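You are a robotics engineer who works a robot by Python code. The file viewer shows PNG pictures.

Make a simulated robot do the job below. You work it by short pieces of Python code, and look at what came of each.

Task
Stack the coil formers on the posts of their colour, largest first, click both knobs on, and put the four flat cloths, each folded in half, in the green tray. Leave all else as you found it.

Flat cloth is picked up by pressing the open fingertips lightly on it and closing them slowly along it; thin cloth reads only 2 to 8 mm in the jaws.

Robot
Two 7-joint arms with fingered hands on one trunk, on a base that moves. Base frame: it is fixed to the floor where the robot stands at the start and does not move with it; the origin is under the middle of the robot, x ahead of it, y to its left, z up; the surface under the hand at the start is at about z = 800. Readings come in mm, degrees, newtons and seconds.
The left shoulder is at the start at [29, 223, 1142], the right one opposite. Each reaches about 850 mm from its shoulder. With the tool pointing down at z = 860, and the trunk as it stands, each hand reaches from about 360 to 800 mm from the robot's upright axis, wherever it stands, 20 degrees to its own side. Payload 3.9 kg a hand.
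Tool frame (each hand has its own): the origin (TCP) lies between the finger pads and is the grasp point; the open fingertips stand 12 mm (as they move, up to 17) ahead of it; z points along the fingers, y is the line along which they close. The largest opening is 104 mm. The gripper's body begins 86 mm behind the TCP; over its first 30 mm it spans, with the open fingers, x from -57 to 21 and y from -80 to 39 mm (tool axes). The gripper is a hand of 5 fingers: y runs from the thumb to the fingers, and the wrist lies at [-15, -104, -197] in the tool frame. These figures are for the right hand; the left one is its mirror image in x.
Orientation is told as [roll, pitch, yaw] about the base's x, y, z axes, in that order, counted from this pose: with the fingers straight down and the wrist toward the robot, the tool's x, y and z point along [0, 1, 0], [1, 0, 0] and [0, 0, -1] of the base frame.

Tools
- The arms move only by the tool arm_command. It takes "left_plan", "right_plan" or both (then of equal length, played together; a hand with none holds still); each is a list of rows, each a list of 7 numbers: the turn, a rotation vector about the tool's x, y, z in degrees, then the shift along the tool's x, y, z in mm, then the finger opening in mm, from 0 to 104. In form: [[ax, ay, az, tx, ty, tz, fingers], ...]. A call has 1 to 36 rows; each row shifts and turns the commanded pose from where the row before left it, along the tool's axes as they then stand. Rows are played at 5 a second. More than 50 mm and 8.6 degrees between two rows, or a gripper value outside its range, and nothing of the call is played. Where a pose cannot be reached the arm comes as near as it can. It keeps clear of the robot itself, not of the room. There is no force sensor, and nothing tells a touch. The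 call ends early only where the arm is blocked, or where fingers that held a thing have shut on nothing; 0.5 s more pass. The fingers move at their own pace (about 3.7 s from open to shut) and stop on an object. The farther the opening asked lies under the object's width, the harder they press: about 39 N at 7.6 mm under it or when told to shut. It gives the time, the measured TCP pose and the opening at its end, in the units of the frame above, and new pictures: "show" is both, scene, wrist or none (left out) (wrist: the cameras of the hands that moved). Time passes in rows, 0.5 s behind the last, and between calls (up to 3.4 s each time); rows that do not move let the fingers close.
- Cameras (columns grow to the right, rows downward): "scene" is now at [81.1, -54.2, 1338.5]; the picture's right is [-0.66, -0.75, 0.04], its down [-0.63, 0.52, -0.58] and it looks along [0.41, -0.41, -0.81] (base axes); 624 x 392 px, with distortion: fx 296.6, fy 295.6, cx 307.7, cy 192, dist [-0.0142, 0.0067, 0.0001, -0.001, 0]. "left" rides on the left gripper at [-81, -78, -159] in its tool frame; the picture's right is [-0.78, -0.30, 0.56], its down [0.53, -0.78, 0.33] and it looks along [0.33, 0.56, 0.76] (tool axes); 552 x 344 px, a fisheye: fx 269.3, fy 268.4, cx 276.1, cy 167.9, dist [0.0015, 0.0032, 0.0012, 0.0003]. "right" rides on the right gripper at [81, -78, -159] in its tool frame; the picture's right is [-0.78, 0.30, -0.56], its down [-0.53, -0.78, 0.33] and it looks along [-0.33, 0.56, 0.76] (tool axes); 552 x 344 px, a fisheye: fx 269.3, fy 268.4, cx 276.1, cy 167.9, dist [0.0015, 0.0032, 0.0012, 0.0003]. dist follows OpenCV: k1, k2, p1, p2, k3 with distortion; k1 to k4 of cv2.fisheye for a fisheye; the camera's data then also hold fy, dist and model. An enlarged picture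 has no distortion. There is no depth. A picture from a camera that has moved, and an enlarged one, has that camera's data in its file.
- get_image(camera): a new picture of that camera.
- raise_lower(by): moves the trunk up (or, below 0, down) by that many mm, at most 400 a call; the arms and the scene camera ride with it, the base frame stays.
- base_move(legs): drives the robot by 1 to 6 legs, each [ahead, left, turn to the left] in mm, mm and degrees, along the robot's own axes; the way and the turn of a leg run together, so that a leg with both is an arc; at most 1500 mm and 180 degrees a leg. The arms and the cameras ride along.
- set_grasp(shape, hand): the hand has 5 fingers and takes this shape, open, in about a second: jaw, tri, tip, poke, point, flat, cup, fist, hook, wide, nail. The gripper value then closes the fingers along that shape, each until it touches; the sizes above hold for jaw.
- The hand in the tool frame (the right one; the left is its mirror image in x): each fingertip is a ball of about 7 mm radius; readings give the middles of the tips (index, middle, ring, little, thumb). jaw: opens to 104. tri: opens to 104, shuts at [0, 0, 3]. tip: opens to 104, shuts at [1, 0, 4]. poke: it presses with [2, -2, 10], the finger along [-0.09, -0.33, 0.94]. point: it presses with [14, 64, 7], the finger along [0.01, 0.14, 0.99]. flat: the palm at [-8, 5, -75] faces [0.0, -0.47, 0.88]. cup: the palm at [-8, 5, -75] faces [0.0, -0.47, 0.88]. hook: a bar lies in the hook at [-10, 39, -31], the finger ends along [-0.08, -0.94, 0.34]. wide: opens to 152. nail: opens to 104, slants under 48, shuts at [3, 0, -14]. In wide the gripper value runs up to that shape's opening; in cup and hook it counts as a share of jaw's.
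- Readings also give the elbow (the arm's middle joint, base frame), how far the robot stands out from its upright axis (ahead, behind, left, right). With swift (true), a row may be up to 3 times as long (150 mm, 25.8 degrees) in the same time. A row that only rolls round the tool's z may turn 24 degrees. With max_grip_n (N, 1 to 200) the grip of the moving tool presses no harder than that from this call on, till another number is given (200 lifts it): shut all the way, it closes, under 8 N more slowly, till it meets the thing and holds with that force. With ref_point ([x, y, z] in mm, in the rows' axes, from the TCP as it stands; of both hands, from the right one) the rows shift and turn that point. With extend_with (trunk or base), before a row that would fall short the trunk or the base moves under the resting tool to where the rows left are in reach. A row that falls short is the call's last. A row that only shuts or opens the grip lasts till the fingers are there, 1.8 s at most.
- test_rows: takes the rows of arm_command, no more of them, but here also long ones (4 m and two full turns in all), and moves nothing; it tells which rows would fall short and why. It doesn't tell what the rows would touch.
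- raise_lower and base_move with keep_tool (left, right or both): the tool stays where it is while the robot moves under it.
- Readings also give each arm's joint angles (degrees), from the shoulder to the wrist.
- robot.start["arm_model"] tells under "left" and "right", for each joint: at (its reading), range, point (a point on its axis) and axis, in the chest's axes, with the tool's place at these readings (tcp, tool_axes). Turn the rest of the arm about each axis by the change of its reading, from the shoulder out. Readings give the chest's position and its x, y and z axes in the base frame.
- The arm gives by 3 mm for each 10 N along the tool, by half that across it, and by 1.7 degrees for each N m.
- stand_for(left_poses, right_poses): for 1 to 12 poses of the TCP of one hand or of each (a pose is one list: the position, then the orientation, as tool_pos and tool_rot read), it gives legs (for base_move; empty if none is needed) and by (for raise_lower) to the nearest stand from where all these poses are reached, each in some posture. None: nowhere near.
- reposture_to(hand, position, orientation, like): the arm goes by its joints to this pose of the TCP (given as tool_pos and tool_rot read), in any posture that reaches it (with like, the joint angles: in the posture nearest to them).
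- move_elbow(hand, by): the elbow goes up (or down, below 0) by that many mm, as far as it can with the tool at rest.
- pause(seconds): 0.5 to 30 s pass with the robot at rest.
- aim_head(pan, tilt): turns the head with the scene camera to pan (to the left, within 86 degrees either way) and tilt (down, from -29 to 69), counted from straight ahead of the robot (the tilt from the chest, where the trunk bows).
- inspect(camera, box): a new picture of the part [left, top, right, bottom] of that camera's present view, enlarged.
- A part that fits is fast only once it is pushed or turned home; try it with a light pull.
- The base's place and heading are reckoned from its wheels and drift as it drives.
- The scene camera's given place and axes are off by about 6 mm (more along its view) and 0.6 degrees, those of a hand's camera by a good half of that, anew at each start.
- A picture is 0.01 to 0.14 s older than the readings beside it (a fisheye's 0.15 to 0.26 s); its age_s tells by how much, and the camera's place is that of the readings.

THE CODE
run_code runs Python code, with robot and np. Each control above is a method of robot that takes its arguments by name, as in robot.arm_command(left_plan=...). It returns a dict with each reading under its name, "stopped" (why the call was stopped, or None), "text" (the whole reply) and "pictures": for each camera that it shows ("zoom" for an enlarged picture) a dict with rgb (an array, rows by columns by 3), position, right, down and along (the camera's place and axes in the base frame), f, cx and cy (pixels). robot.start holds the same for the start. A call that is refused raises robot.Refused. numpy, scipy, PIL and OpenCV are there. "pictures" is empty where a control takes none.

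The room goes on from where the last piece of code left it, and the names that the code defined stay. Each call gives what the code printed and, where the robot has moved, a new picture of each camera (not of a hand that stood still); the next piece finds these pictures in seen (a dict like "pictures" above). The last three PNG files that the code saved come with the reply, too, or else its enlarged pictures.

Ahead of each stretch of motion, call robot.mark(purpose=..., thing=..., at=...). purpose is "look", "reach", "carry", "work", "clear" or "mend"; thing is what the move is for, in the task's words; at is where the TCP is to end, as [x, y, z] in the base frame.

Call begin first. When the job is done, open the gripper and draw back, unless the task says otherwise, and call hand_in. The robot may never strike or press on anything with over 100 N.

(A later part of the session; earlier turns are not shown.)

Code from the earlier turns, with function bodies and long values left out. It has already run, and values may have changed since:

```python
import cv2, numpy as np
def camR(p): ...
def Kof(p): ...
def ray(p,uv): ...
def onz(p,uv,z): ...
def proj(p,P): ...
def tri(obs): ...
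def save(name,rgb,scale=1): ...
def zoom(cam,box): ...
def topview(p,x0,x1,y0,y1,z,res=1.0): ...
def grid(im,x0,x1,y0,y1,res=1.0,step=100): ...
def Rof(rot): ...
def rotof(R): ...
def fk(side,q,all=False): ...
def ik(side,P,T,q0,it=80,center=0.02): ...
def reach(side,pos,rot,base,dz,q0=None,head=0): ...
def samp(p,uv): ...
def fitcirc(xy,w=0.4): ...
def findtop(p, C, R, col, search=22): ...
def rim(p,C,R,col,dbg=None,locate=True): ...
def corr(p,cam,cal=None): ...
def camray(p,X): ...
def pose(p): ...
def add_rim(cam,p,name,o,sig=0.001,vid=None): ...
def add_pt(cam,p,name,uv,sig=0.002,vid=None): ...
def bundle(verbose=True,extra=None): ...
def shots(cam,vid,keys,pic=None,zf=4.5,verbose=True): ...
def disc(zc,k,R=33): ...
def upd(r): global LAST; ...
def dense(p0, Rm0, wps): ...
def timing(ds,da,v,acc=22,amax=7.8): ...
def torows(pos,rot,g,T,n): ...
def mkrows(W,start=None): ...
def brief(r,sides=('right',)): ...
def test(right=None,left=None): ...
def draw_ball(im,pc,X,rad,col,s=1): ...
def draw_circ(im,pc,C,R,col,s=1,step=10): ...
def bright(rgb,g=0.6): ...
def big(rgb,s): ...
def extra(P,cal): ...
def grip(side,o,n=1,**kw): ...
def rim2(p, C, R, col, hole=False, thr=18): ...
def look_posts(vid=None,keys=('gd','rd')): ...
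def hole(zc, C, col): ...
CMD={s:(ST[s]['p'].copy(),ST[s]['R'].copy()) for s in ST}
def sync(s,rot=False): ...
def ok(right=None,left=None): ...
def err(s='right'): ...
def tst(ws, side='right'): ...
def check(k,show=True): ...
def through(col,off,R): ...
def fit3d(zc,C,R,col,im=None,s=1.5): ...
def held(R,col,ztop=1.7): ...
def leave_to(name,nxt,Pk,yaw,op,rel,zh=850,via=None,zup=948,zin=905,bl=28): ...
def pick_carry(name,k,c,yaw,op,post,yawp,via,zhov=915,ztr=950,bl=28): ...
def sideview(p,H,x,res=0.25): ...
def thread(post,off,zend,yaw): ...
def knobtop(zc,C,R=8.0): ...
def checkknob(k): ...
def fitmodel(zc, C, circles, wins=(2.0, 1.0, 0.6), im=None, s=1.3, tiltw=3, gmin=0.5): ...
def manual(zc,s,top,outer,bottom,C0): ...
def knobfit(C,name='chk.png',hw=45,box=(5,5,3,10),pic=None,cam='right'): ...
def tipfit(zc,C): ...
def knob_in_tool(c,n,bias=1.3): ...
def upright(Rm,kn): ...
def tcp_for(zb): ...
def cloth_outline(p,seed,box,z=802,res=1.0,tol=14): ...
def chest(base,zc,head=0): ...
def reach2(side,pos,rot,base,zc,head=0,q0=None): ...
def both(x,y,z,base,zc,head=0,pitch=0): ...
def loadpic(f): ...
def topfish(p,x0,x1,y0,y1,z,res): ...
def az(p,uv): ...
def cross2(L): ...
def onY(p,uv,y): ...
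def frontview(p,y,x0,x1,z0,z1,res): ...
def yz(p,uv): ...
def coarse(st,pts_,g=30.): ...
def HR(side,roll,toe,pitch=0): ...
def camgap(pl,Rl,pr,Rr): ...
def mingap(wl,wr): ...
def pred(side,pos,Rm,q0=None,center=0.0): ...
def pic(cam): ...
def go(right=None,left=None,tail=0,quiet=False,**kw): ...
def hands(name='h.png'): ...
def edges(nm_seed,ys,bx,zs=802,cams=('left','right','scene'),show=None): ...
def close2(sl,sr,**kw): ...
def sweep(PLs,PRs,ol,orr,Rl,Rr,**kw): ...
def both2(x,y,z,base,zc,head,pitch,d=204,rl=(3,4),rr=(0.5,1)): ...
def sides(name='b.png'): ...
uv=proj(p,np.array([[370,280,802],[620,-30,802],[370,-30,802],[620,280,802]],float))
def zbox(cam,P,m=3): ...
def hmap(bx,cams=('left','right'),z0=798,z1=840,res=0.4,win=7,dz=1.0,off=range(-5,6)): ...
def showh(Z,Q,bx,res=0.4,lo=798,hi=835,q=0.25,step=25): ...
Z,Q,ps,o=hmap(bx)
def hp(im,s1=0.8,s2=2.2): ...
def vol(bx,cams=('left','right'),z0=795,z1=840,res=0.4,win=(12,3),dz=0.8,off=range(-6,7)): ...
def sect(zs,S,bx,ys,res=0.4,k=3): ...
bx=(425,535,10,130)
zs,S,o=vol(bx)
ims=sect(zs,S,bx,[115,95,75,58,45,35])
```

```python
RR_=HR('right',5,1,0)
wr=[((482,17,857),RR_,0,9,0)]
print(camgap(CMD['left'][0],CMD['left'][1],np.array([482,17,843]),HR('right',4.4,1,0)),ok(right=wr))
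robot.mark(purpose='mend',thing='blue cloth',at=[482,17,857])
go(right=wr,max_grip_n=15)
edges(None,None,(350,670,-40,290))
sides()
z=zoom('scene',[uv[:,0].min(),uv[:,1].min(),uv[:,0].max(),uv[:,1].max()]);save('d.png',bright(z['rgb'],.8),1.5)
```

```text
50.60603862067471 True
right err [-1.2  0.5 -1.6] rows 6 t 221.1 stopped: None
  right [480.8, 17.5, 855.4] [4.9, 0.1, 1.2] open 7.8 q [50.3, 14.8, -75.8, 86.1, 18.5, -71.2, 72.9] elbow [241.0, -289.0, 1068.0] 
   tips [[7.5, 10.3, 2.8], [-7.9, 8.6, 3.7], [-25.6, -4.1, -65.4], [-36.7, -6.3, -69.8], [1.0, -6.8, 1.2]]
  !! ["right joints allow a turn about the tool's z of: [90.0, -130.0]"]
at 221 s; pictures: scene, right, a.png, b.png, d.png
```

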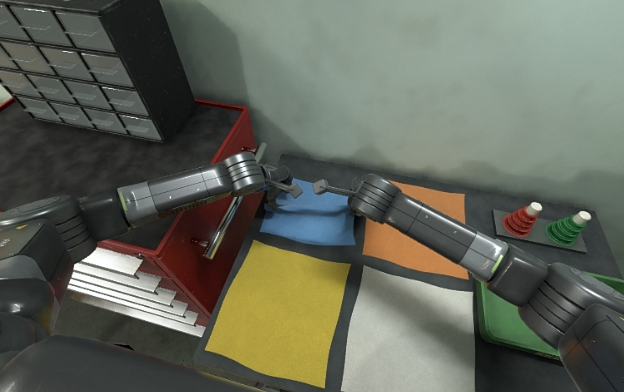

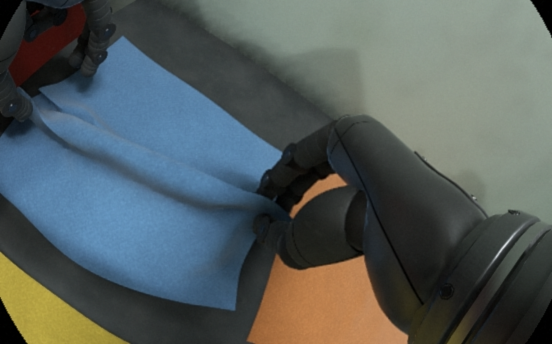

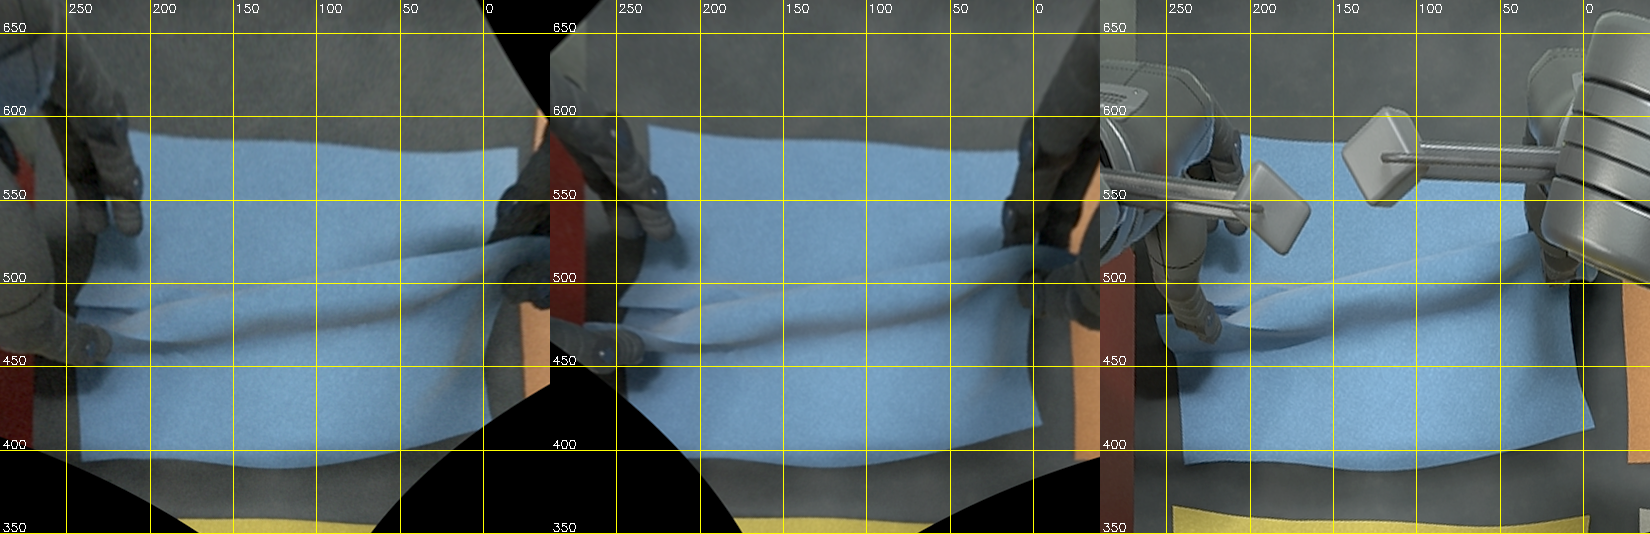

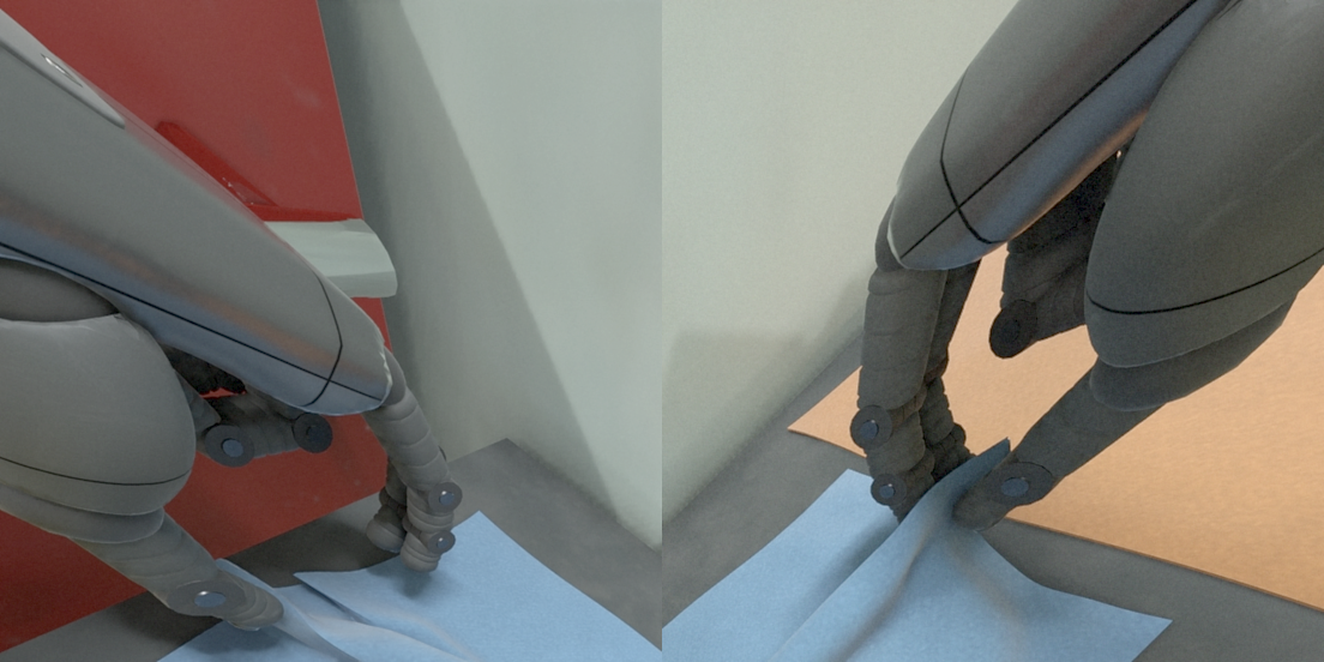

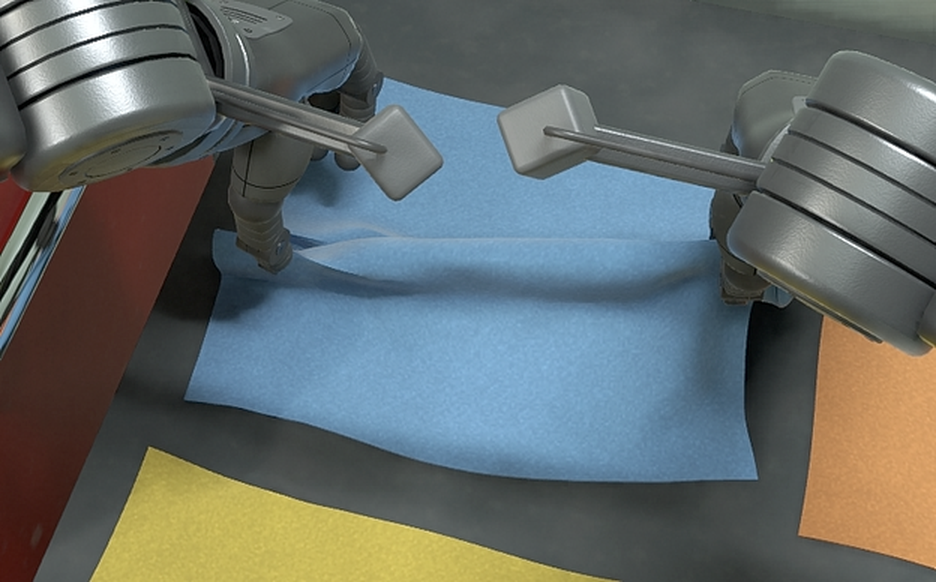

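```python
bx=(425,535,120,260)
zs,S,o=vol(bx,z1=850);print(o)
ims=sect(zs,S,bx,[225,210,195,180,160,135],k=3)
save('c.png',np.vstack([np.hstack(ims[i:i+2]) for i in(0,2,4)]))
a=zoom('right',[0,60,150,190]);c=zoom('left',[240,160,400,320])
ims=[bright(x['rgb'],.65) for x in(a,c)]
ims=[cv2.resize(i,(int(i.shape[1]*680/i.shape[0]),680),interpolation=cv2.INTER_CUBIC) for i in ims]
save('d.png',np.hstack(ims))
```

```text
2
at 221 s; pictures: c.png, d.png
```

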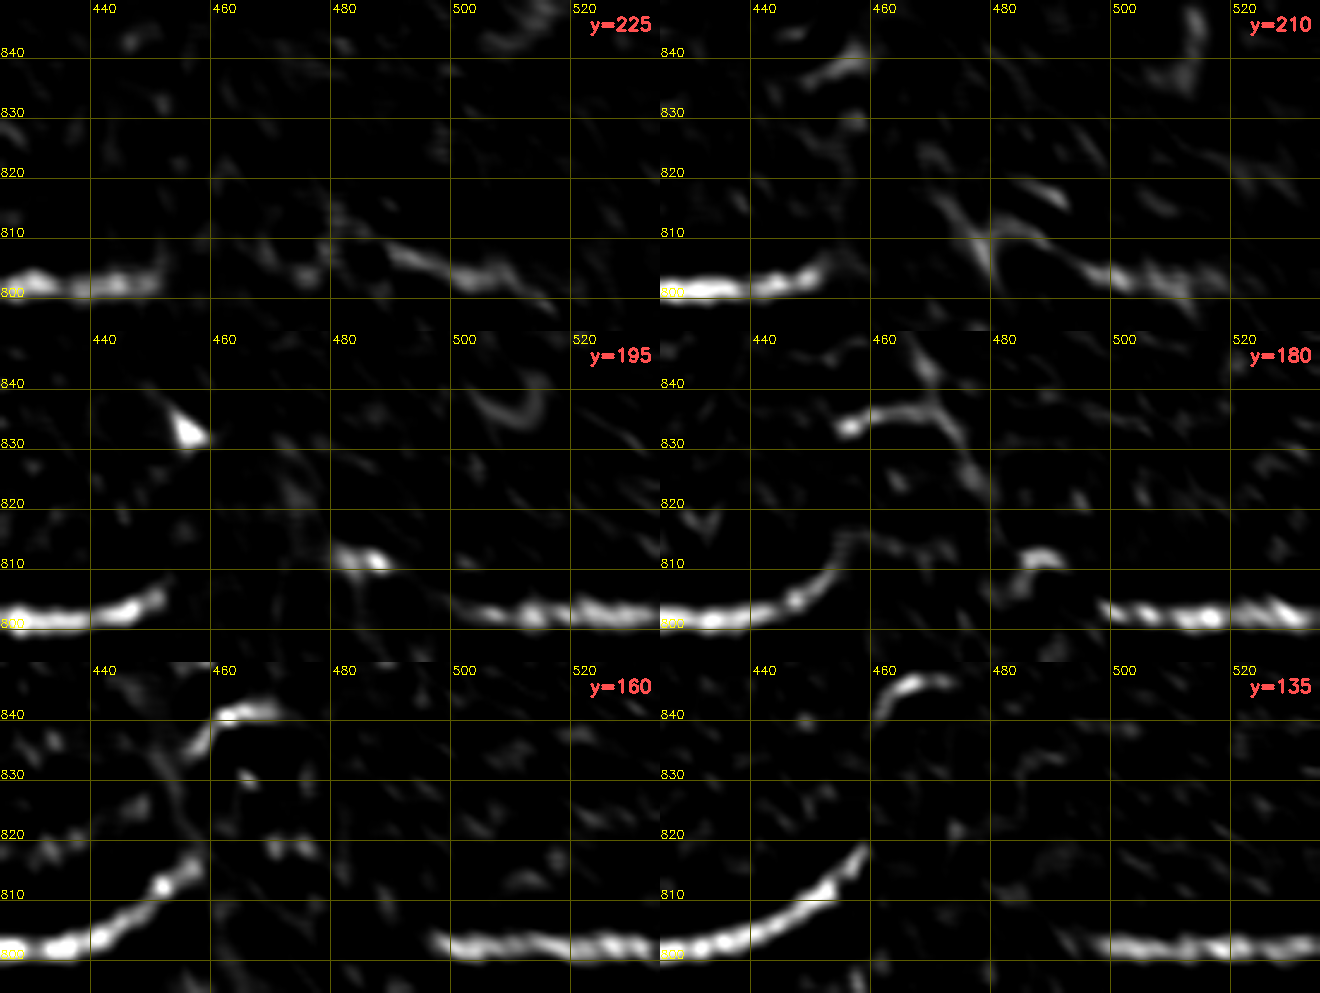

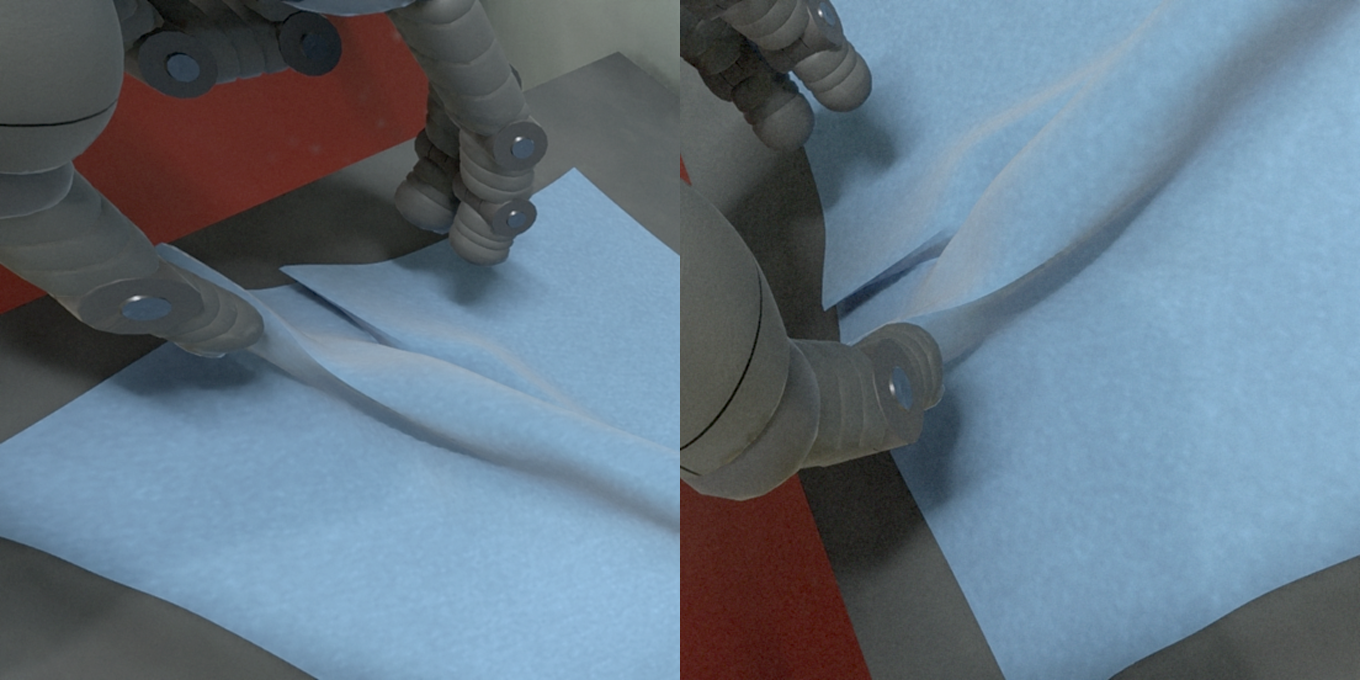

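```python
RL_=HR('left',0,7,0.0);RR_=HR('right',1.5,6,0.3)
wl=[((475,210,838),RL_,58,10,1),((474,210,811.0),RL_,58,8,0)]
wr=[((482,14,838),HR('right',4,4,0.2),0,10,1),((482,13,811.0),RR_,0,8,0)]
print(ok(left=wl,right=wr),mingap(wl,wr))
robot.mark(purpose='mend',thing='blue cloth',at=[482,13,812])
go(left=wl,right=wr)
close2([104,104],[50,78])
edges(None,None,(350,670,-40,290))
sides()
```

```text
True 53.291383494426455
right err [-0.8  1.9  0.6] left err [-1.2 -0.2  0.9] rows 6 t 222.8 stopped: None
  right [481.2, 14.9, 811.6] [1.7, 0.2, 6.2] open 7.1 q [49.2, 13.4, -79.5, 79.2, 17.5, -64.2, 69.0] elbow [238.0, -281.0, 1061.0] 
   tips [[7.5, 10.3, 2.8], [-7.9, 8.6, 3.7], [-25.6, -4.1, -65.4], [-36.7, -6.3, -69.8], [2.3, -5.1, 1.2]]
  left [472.8, 209.8, 811.9] [0.1, -0.2, -6.9] open 55.6 q [39.3, 43.9, -66.5, 93.9, 24.9, -51.9, 52.1] elbow [155.0, 436.0, 1082.0] 
   tips [[-8.3, 36.3, 3.6], [8.4, 35.2, 3.2], [24.0, -7.2, -55.1], [36.1, -8.6, -61.6], [0.1, -37.3, 2.7]]
  !! ["left joints allow a turn about the tool's z of: [30.0, -160.0]", "right joints allow a turn about the tool's z of: [80.0, -50.0]"]
t 225.4 stopped: None
  left [472.7, 209.9, 811.5] [0.2, -0.4, -6.9] open 101.4 q [39.1, 43.9, -66.5, 93.9, 24.5, -51.7, 52.2] elbow [154.0, 436.0, 1082.0] 
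   tips [[-8.6, 58.5, 2.9], [9.1, 58.6, 4.6], [24.0, -7.2, -55.1], [36.1, -8.6, -61.6], [0.0, -59.4, 2.1]]
  right [480.1, 14.5, 812.3] [1.5, -0.3, 6.1] open 77.7 q [49.1, 13.6, -79.6, 79.6, 16.8, -64.4, 69.5] elbow [237.0, -281.0, 1061.0] 
   tips [[9.6, 46.3, 3.8], [-9.1, 48.5, 4.5], [-25.4, -7.5, -56.1], [-36.4, -7.8, -62.4], [0.1, -46.4, 3.4]]
  !! ["left joints allow a turn about the tool's z of: [30.0, -160.0]", "right joints allow a turn about the tool's z of: [80.0, -50.0]"]
err [-1.3 -0.1  0.5] [-1.9  1.5  1.3]
at 226 s; pictures: scene, right, left, a.png, b.png
```

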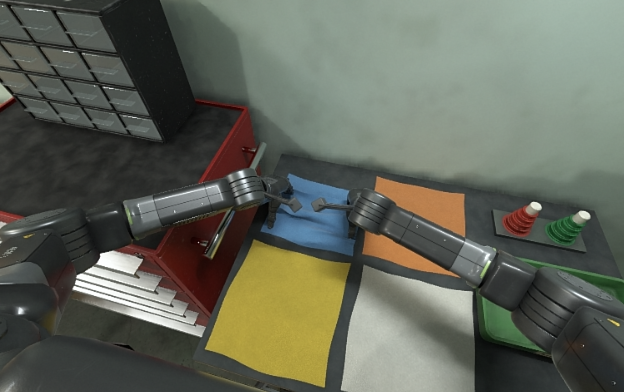

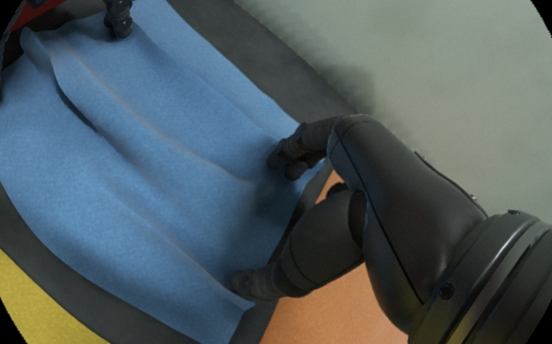

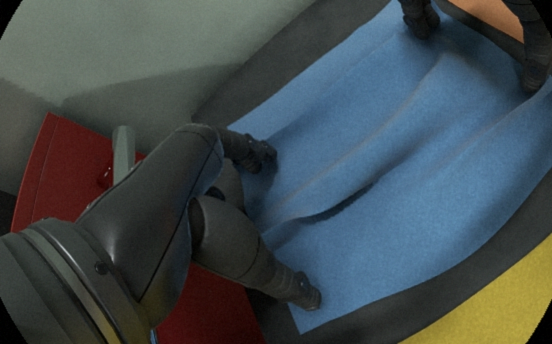

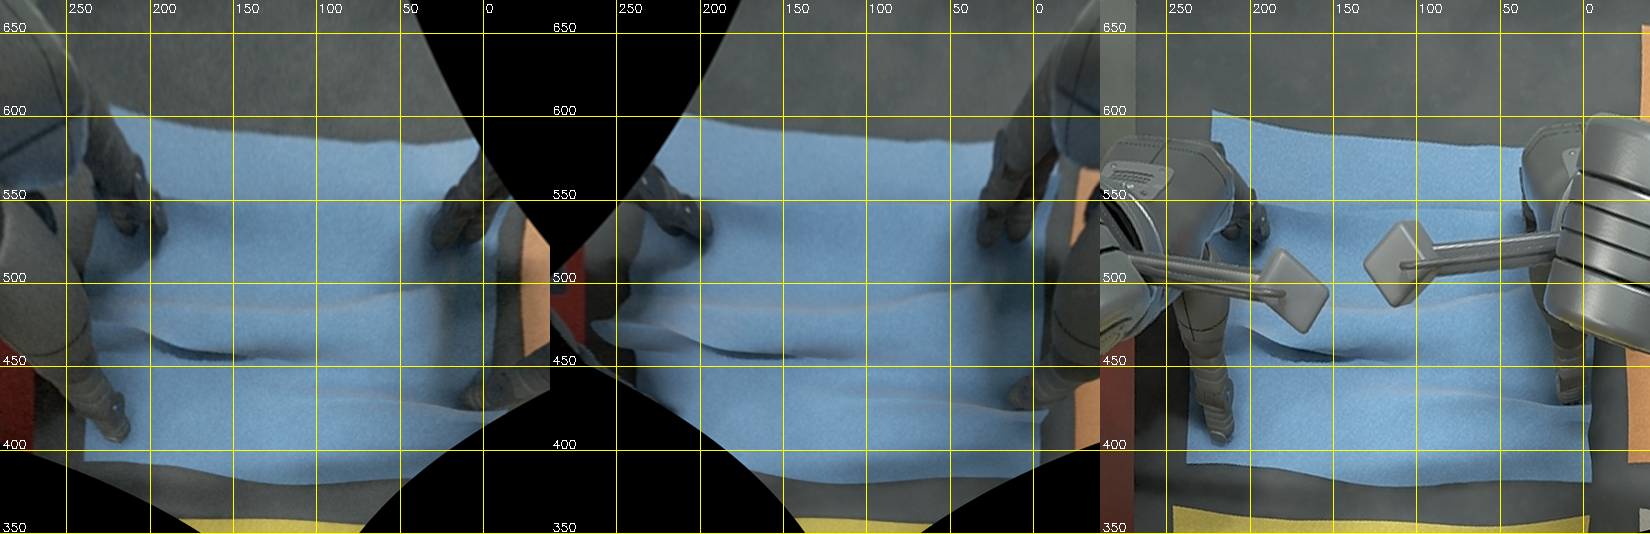

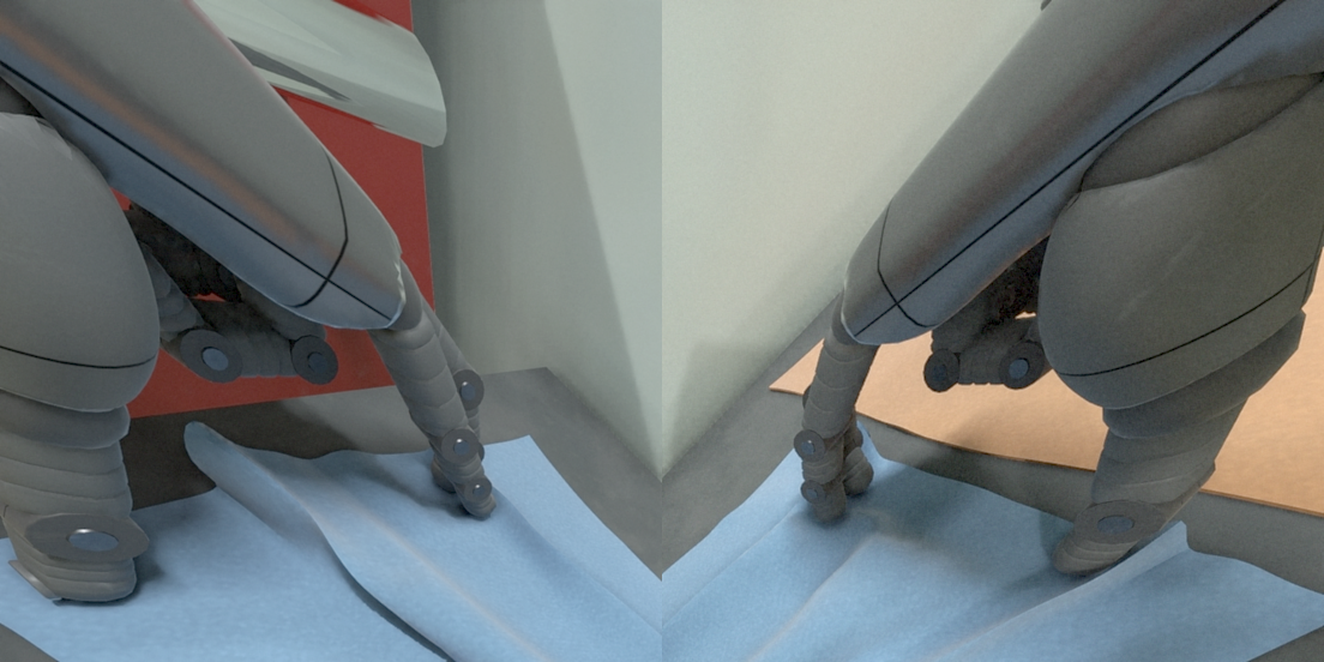

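```python
RLp=HR('left',0,7,2.0);RRp=HR('right',1.5,6,2.0)
wl=[((476,210,850),RL_,90,18,1),((548,209,845),RLp,46,25,1),((553,209,811.5),RLp,46,9,0),((604,209,811.2),RLp,46,8,0)]
wr=[((483,13,846),RR_,70,18,1),((536,12,840),RRp,46,25,1),((540,12,811.5),RRp,46,9,0),((596,12,811.2),RRp,46,8,0)]
print(ok(left=wl,right=wr),mingap(wl,wr),len(mkrows({'left':wl,'right':wr},CMD)['left_plan']))
```

```text
True 52.30625215983576 17
at 226 s; pictures: scene
```

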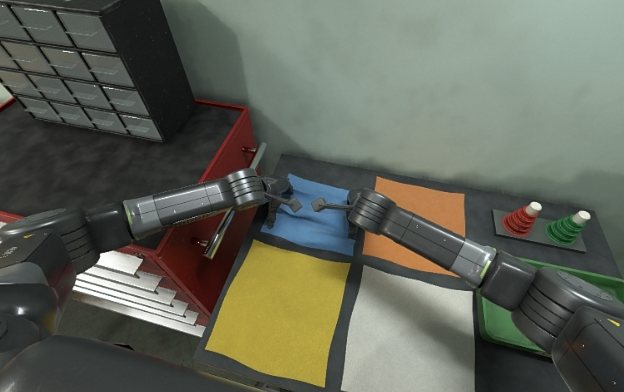

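```python
q,e,P_=pred('left',(604,209,811),RLp);print(q.round(),e,P_.round())
wl=[((476,210,850),RL_,70,14,1),((548,209,845),RLp,46,16,1),((553,209,820),RLp,46,10,0)]
wr=[((483,13,846),RR_,56,14,1),((536,12,840),RRp,46,16,1),((540,12,820),RRp,46,10,0)]
robot.mark(purpose='mend',thing='blue cloth',at=[596,12,812])
go(left=wl,right=wr)
edges(None,None,(350,670,-40,290))
sides()
```

```text
[ 54.  26. -69.  54.  45. -43.  28.] 2.21980646867526e-13 [[  -9.  156. 1269.]
 [  -9.  225. 1269.]
 [  63.  268. 1218.]
 [ 242.  350. 1098.]
 [ 331.  325. 1064.]
 [ 509.  237. 1012.]
 [ 540.  233.  967.]]
right err [-1.   0.3 -1.8] left err [-1.2  0.2 -1.6] rows 11 t 228.4 stopped: None
  right [539.0, 12.3, 818.2] [1.7, 1.8, 6.1] open 46.2 q [53.9, 8.5, -77.0, 64.6, 25.3, -58.2, 60.1] elbow [257.0, -253.0, 1080.1] 
   tips [[8.5, 30.6, 4.4], [-9.1, 30.3, 3.8], [-24.9, -7.0, -55.5], [-37.2, -7.4, -61.2], [0.2, -30.2, 3.1]]
  left [551.8, 209.2, 818.4] [-0.1, 2.1, -6.9] open 46.0 q [48.6, 34.6, -66.7, 74.2, 37.3, -49.3, 38.6] elbow [206.0, 393.0, 1090.0] 
   tips [[-8.8, 30.8, 4.1], [8.9, 30.1, 4.3], [24.2, -6.9, -55.8], [36.1, -8.6, -61.6], [-0.3, -31.0, 3.0]]
  !! ["left joints allow a turn about the tool's z of: [70.0, -100.0]", "right joints allow a turn about the tool's z of: [60.0, -80.0]"]
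at 228 s; pictures: scene, right, left, a.png, b.png
```

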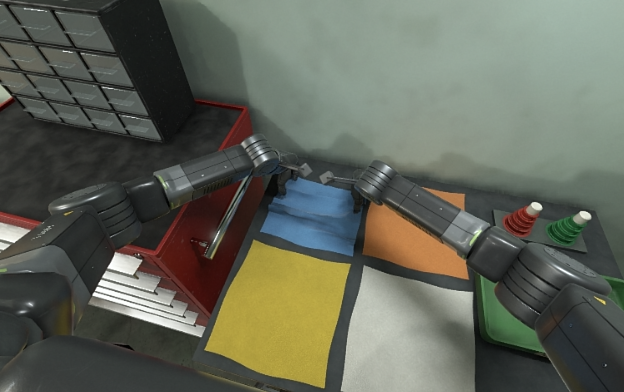

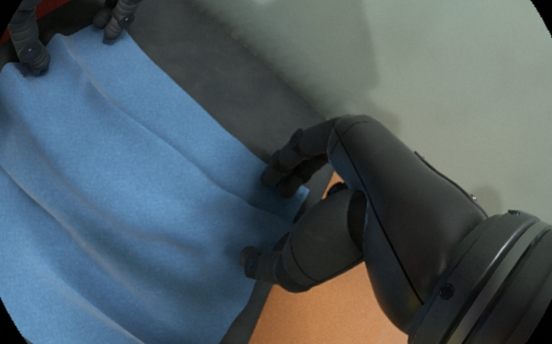

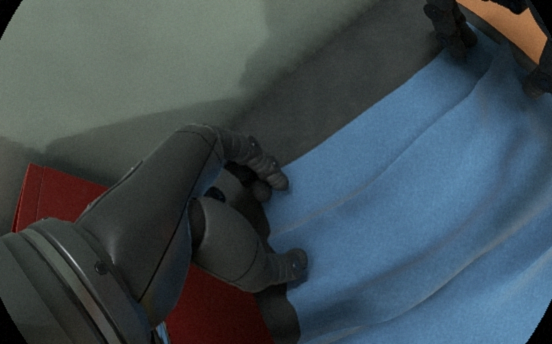

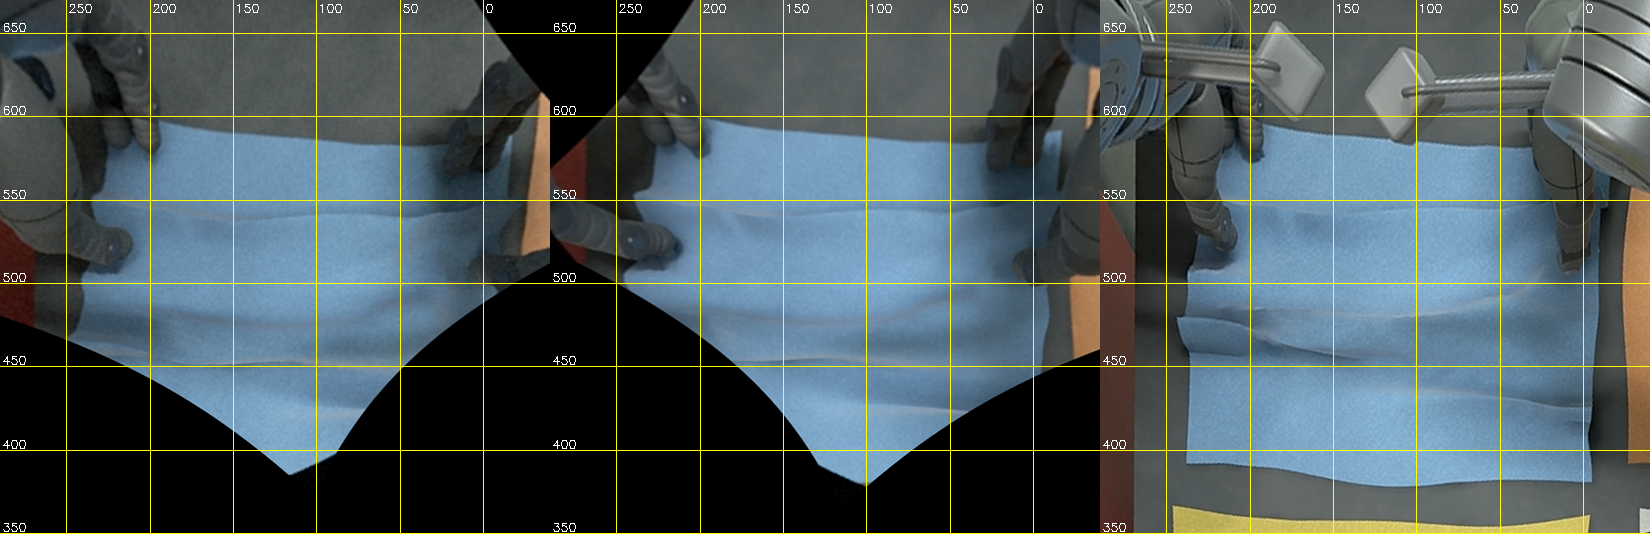

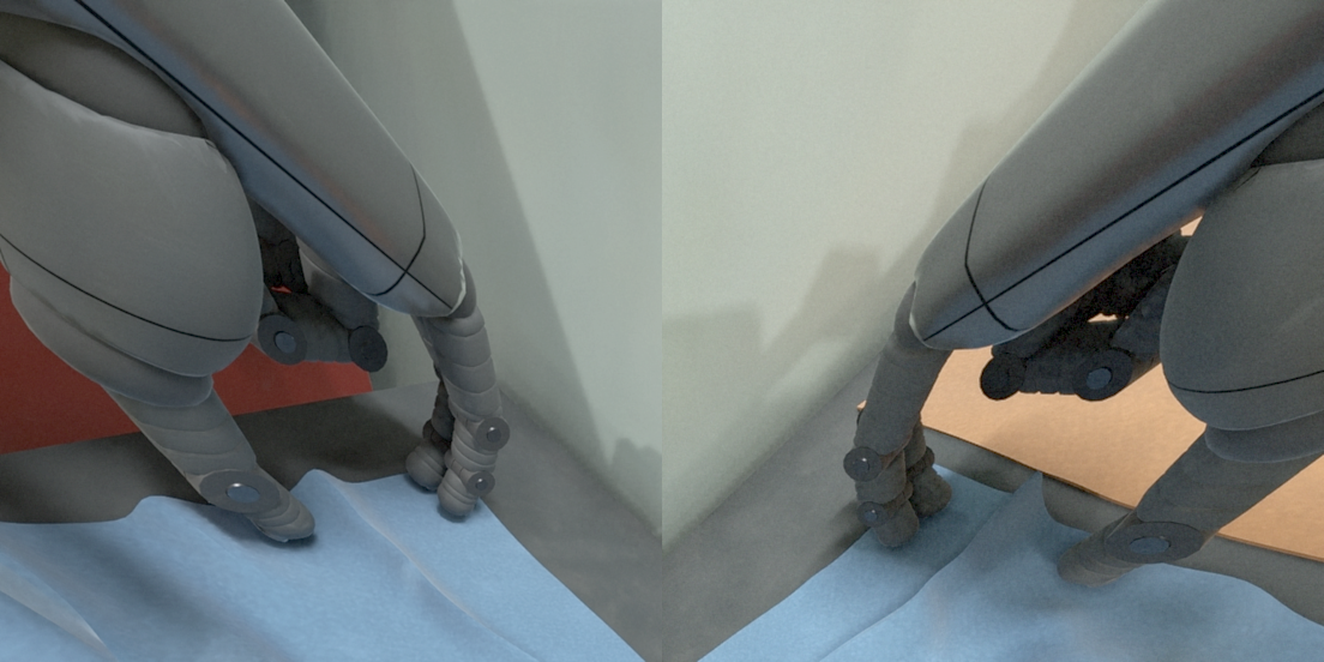

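```python
wl=[((553,209,811.6),RLp,46,7,0),((605,209,811.6),RLp,46,7,0)]
wr=[((540,12,811.6),RRp,46,7,0),((599,12,811.6),RRp,46,7,0)]
go(left=wl,right=wr)
edges(None,None,(350,670,-40,290))
sides()
```

```text
right err [-2.1  1.7  1.8] left err [-2.6 -1.1  1.8] rows 10 t 230.9 stopped: None
  right [596.9, 13.7, 813.4] [1.8, 1.5, 6.2] open 47.5 q [57.9, -1.6, -74.2, 39.3, 32.0, -46.8, 47.9] elbow [271.0, -195.0, 1101.0] 
   tips [[9.0, 32.2, 4.4], [-9.1, 30.3, 3.8], [-24.9, -7.0, -55.5], [-37.2, -7.4, -61.2], [0.2, -30.2, 3.1]]
  left [602.4, 207.9, 813.4] [-0.2, 1.7, -7.1] open 46.2 q [53.8, 26.1, -67.6, 55.5, 44.4, -43.2, 28.3] elbow [239.0, 350.0, 1098.0] 
   tips [[-9.0, 31.4, 4.2], [8.3, 28.9, 3.5], [24.2, -6.9, -55.8], [36.1, -8.6, -61.6], [-0.3, -31.0, 3.0]]
  !! ["left joints allow a turn about the tool's z of: [40.0, -70.0]", "right joints allow a turn about the tool's z of: [30.0, -20.0]"]
at 231 s; pictures: scene, right, left, a.png, b.png
```

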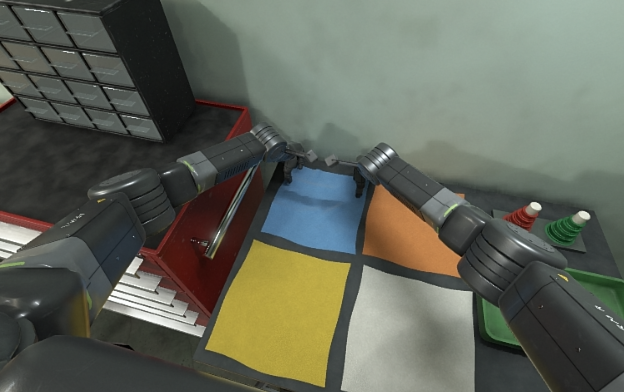

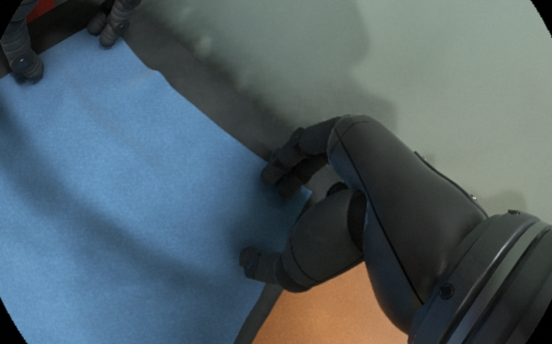

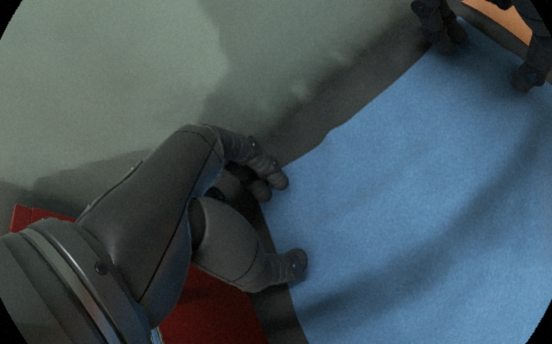

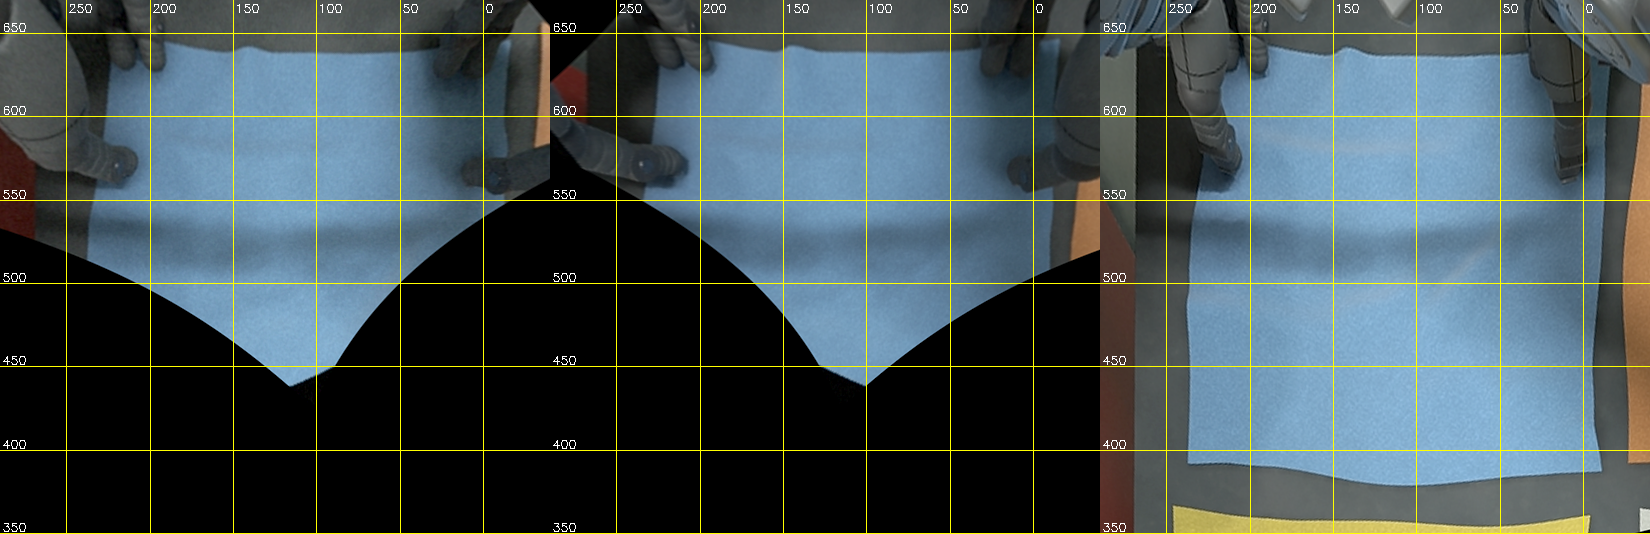

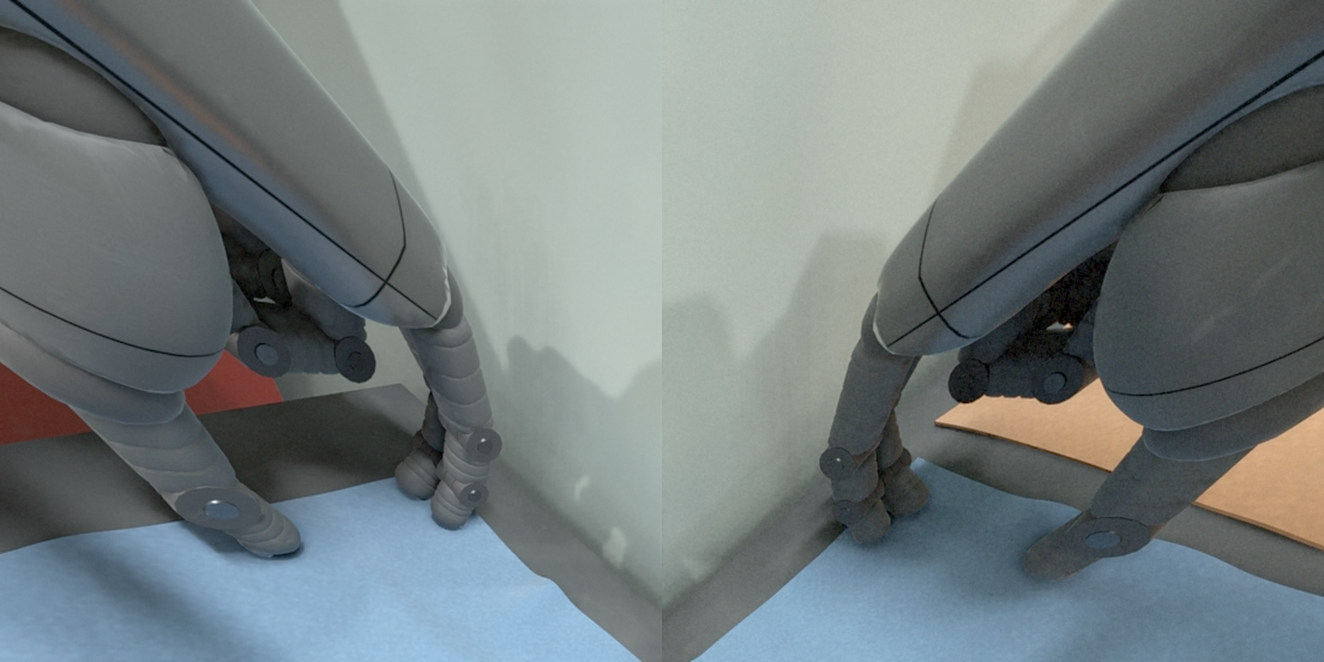

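```python
RL_=HR('left',0,6,-1.0);RR_=HR('right',0.3,6.5,-0.3)
wl=[((603,209,830),RLp,50,14,1),((530,214,830),RL_,54,25,1),((521,214,820),RL_,54,10,0)]
wr=[((597,12,830),RRp,50,14,1),((523,12.5,830),RR_,54,25,1),((514,12.5,820),RR_,54,10,0)]
print(ok(left=wl,right=wr),mingap(wl,wr))
robot.mark(purpose='reach',thing='blue cloth',at=[514,13,813])
go(left=wl,right=wr)
edges(None,None,(350,670,-40,290))
sides()
```

```text
True 52.4932061548758
right err [-0.7  0.4 -1.9] left err [-1.2  0.2 -1.3] rows 7 t 232.8 stopped: None
  right [513.3, 12.9, 818.1] [0.3, -0.1, 6.4] open 54.6 q [51.8, 11.0, -78.7, 72.6, 19.8, -61.8, 65.2] elbow [249.0, -267.0, 1073.0] 
   tips [[9.3, 34.5, 4.7], [-9.2, 34.5, 4.6], [-24.9, -7.0, -55.5], [-37.2, -7.4, -61.2], [0.4, -35.6, 2.9]]
  left [519.8, 214.2, 818.7] [0.2, -0.8, -6.1] open 54.6 q [44.3, 40.0, -67.2, 84.6, 29.2, -49.4, 47.8] elbow [180.0, 419.0, 1088.0] 
   tips [[-9.1, 34.3, 4.1], [9.5, 33.4, 4.1], [24.2, -6.9, -55.8], [36.1, -8.6, -61.6], [-0.3, -34.5, 3.7]]
  !! ["left joints allow a turn about the tool's z of: [30.0, -120.0]", "right joints allow a turn about the tool's z of: [70.0, -90.0]"]
at 233 s; pictures: scene, right, left, a.png, b.png
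```

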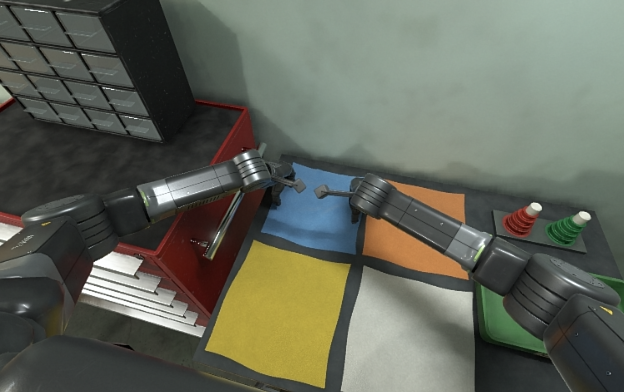

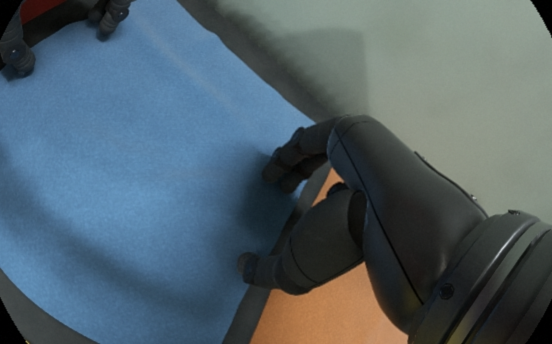

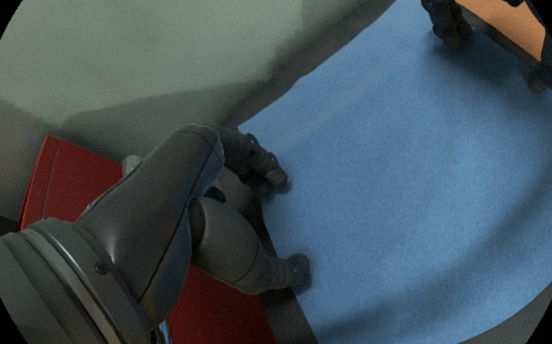

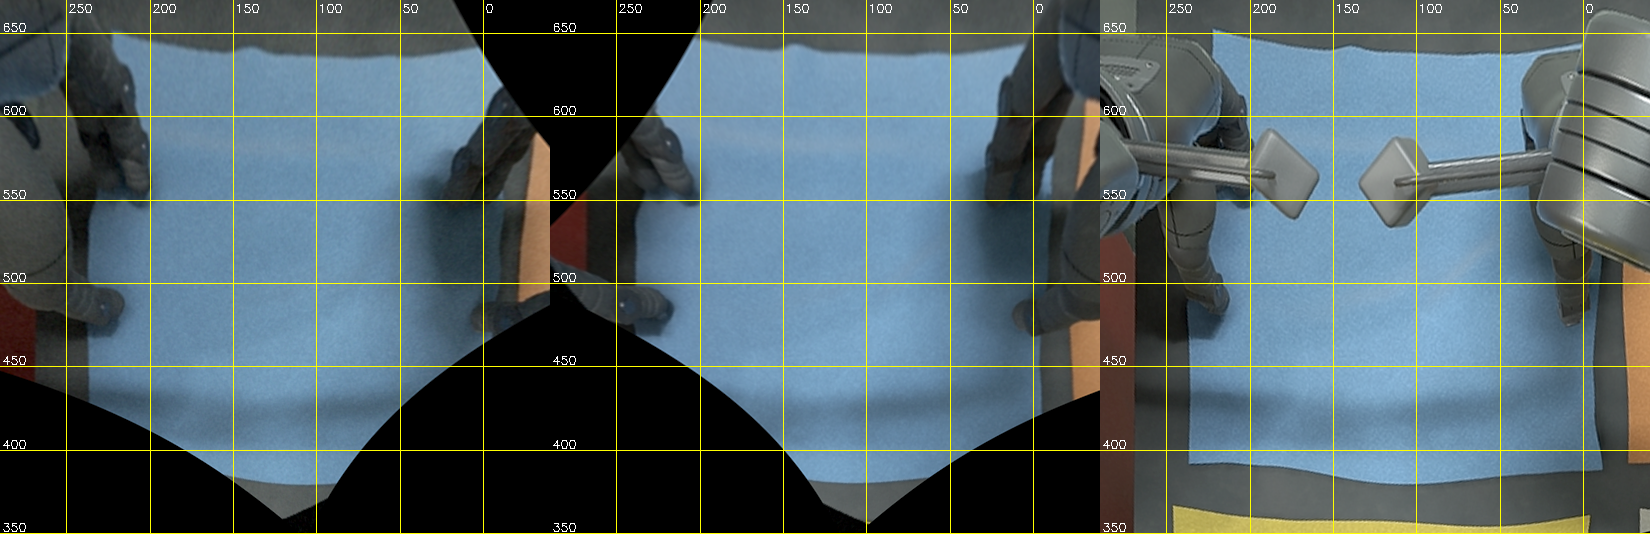

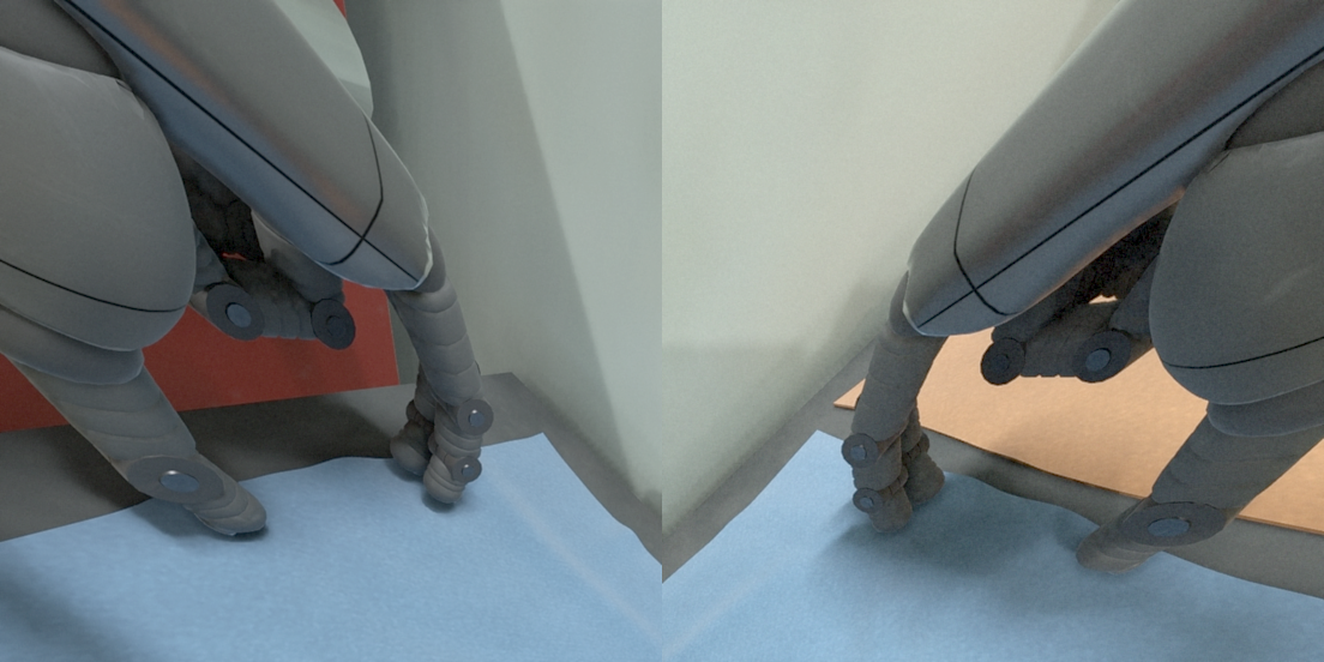

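```python
RL_=HR('left',0,6,-0.7);RR_=HR('right',0.3,6.5,-0.5)
go(left=[((521.5,214,812.7),RL_,54,5,0)],right=[((514.5,12.5,813.3),RR_,54,5,0)])
```

```text
right err [-0.8  0.5 -0.5] left err [-1.1 -0.3 -0.1] rows 2 t 233.4 stopped: None
  right [513.7, 13.0, 812.8] [0.4, -0.6, 6.5] open 54.8 q [51.2, 10.8, -78.9, 71.8, 18.8, -60.9, 65.6] elbow [247.0, -266.0, 1070.0] 
   tips [[9.3, 34.5, 4.7], [-8.5, 34.0, 4.1], [-24.9, -7.0, -55.5], [-37.2, -7.4, -61.2], [0.4, -35.6, 2.9]]
  left [520.4, 213.7, 812.6] [0.2, -0.8, -6.1] open 54.8 q [44.0, 39.4, -67.2, 83.4, 28.9, -48.6, 47.6] elbow [181.0, 416.0, 1086.0] 
   tips [[-9.1, 34.3, 4.1], [9.5, 33.4, 4.1], [24.2, -6.9, -55.8], [36.1, -8.6, -61.6], [-0.3, -34.5, 3.7]]
  !! ["left joints allow a turn about the tool's z of: [30.0, -120.0]", "right joints allow a turn about the tool's z of: [70.0, -50.0]"]
at 233 s; pictures: scene, right, left
```

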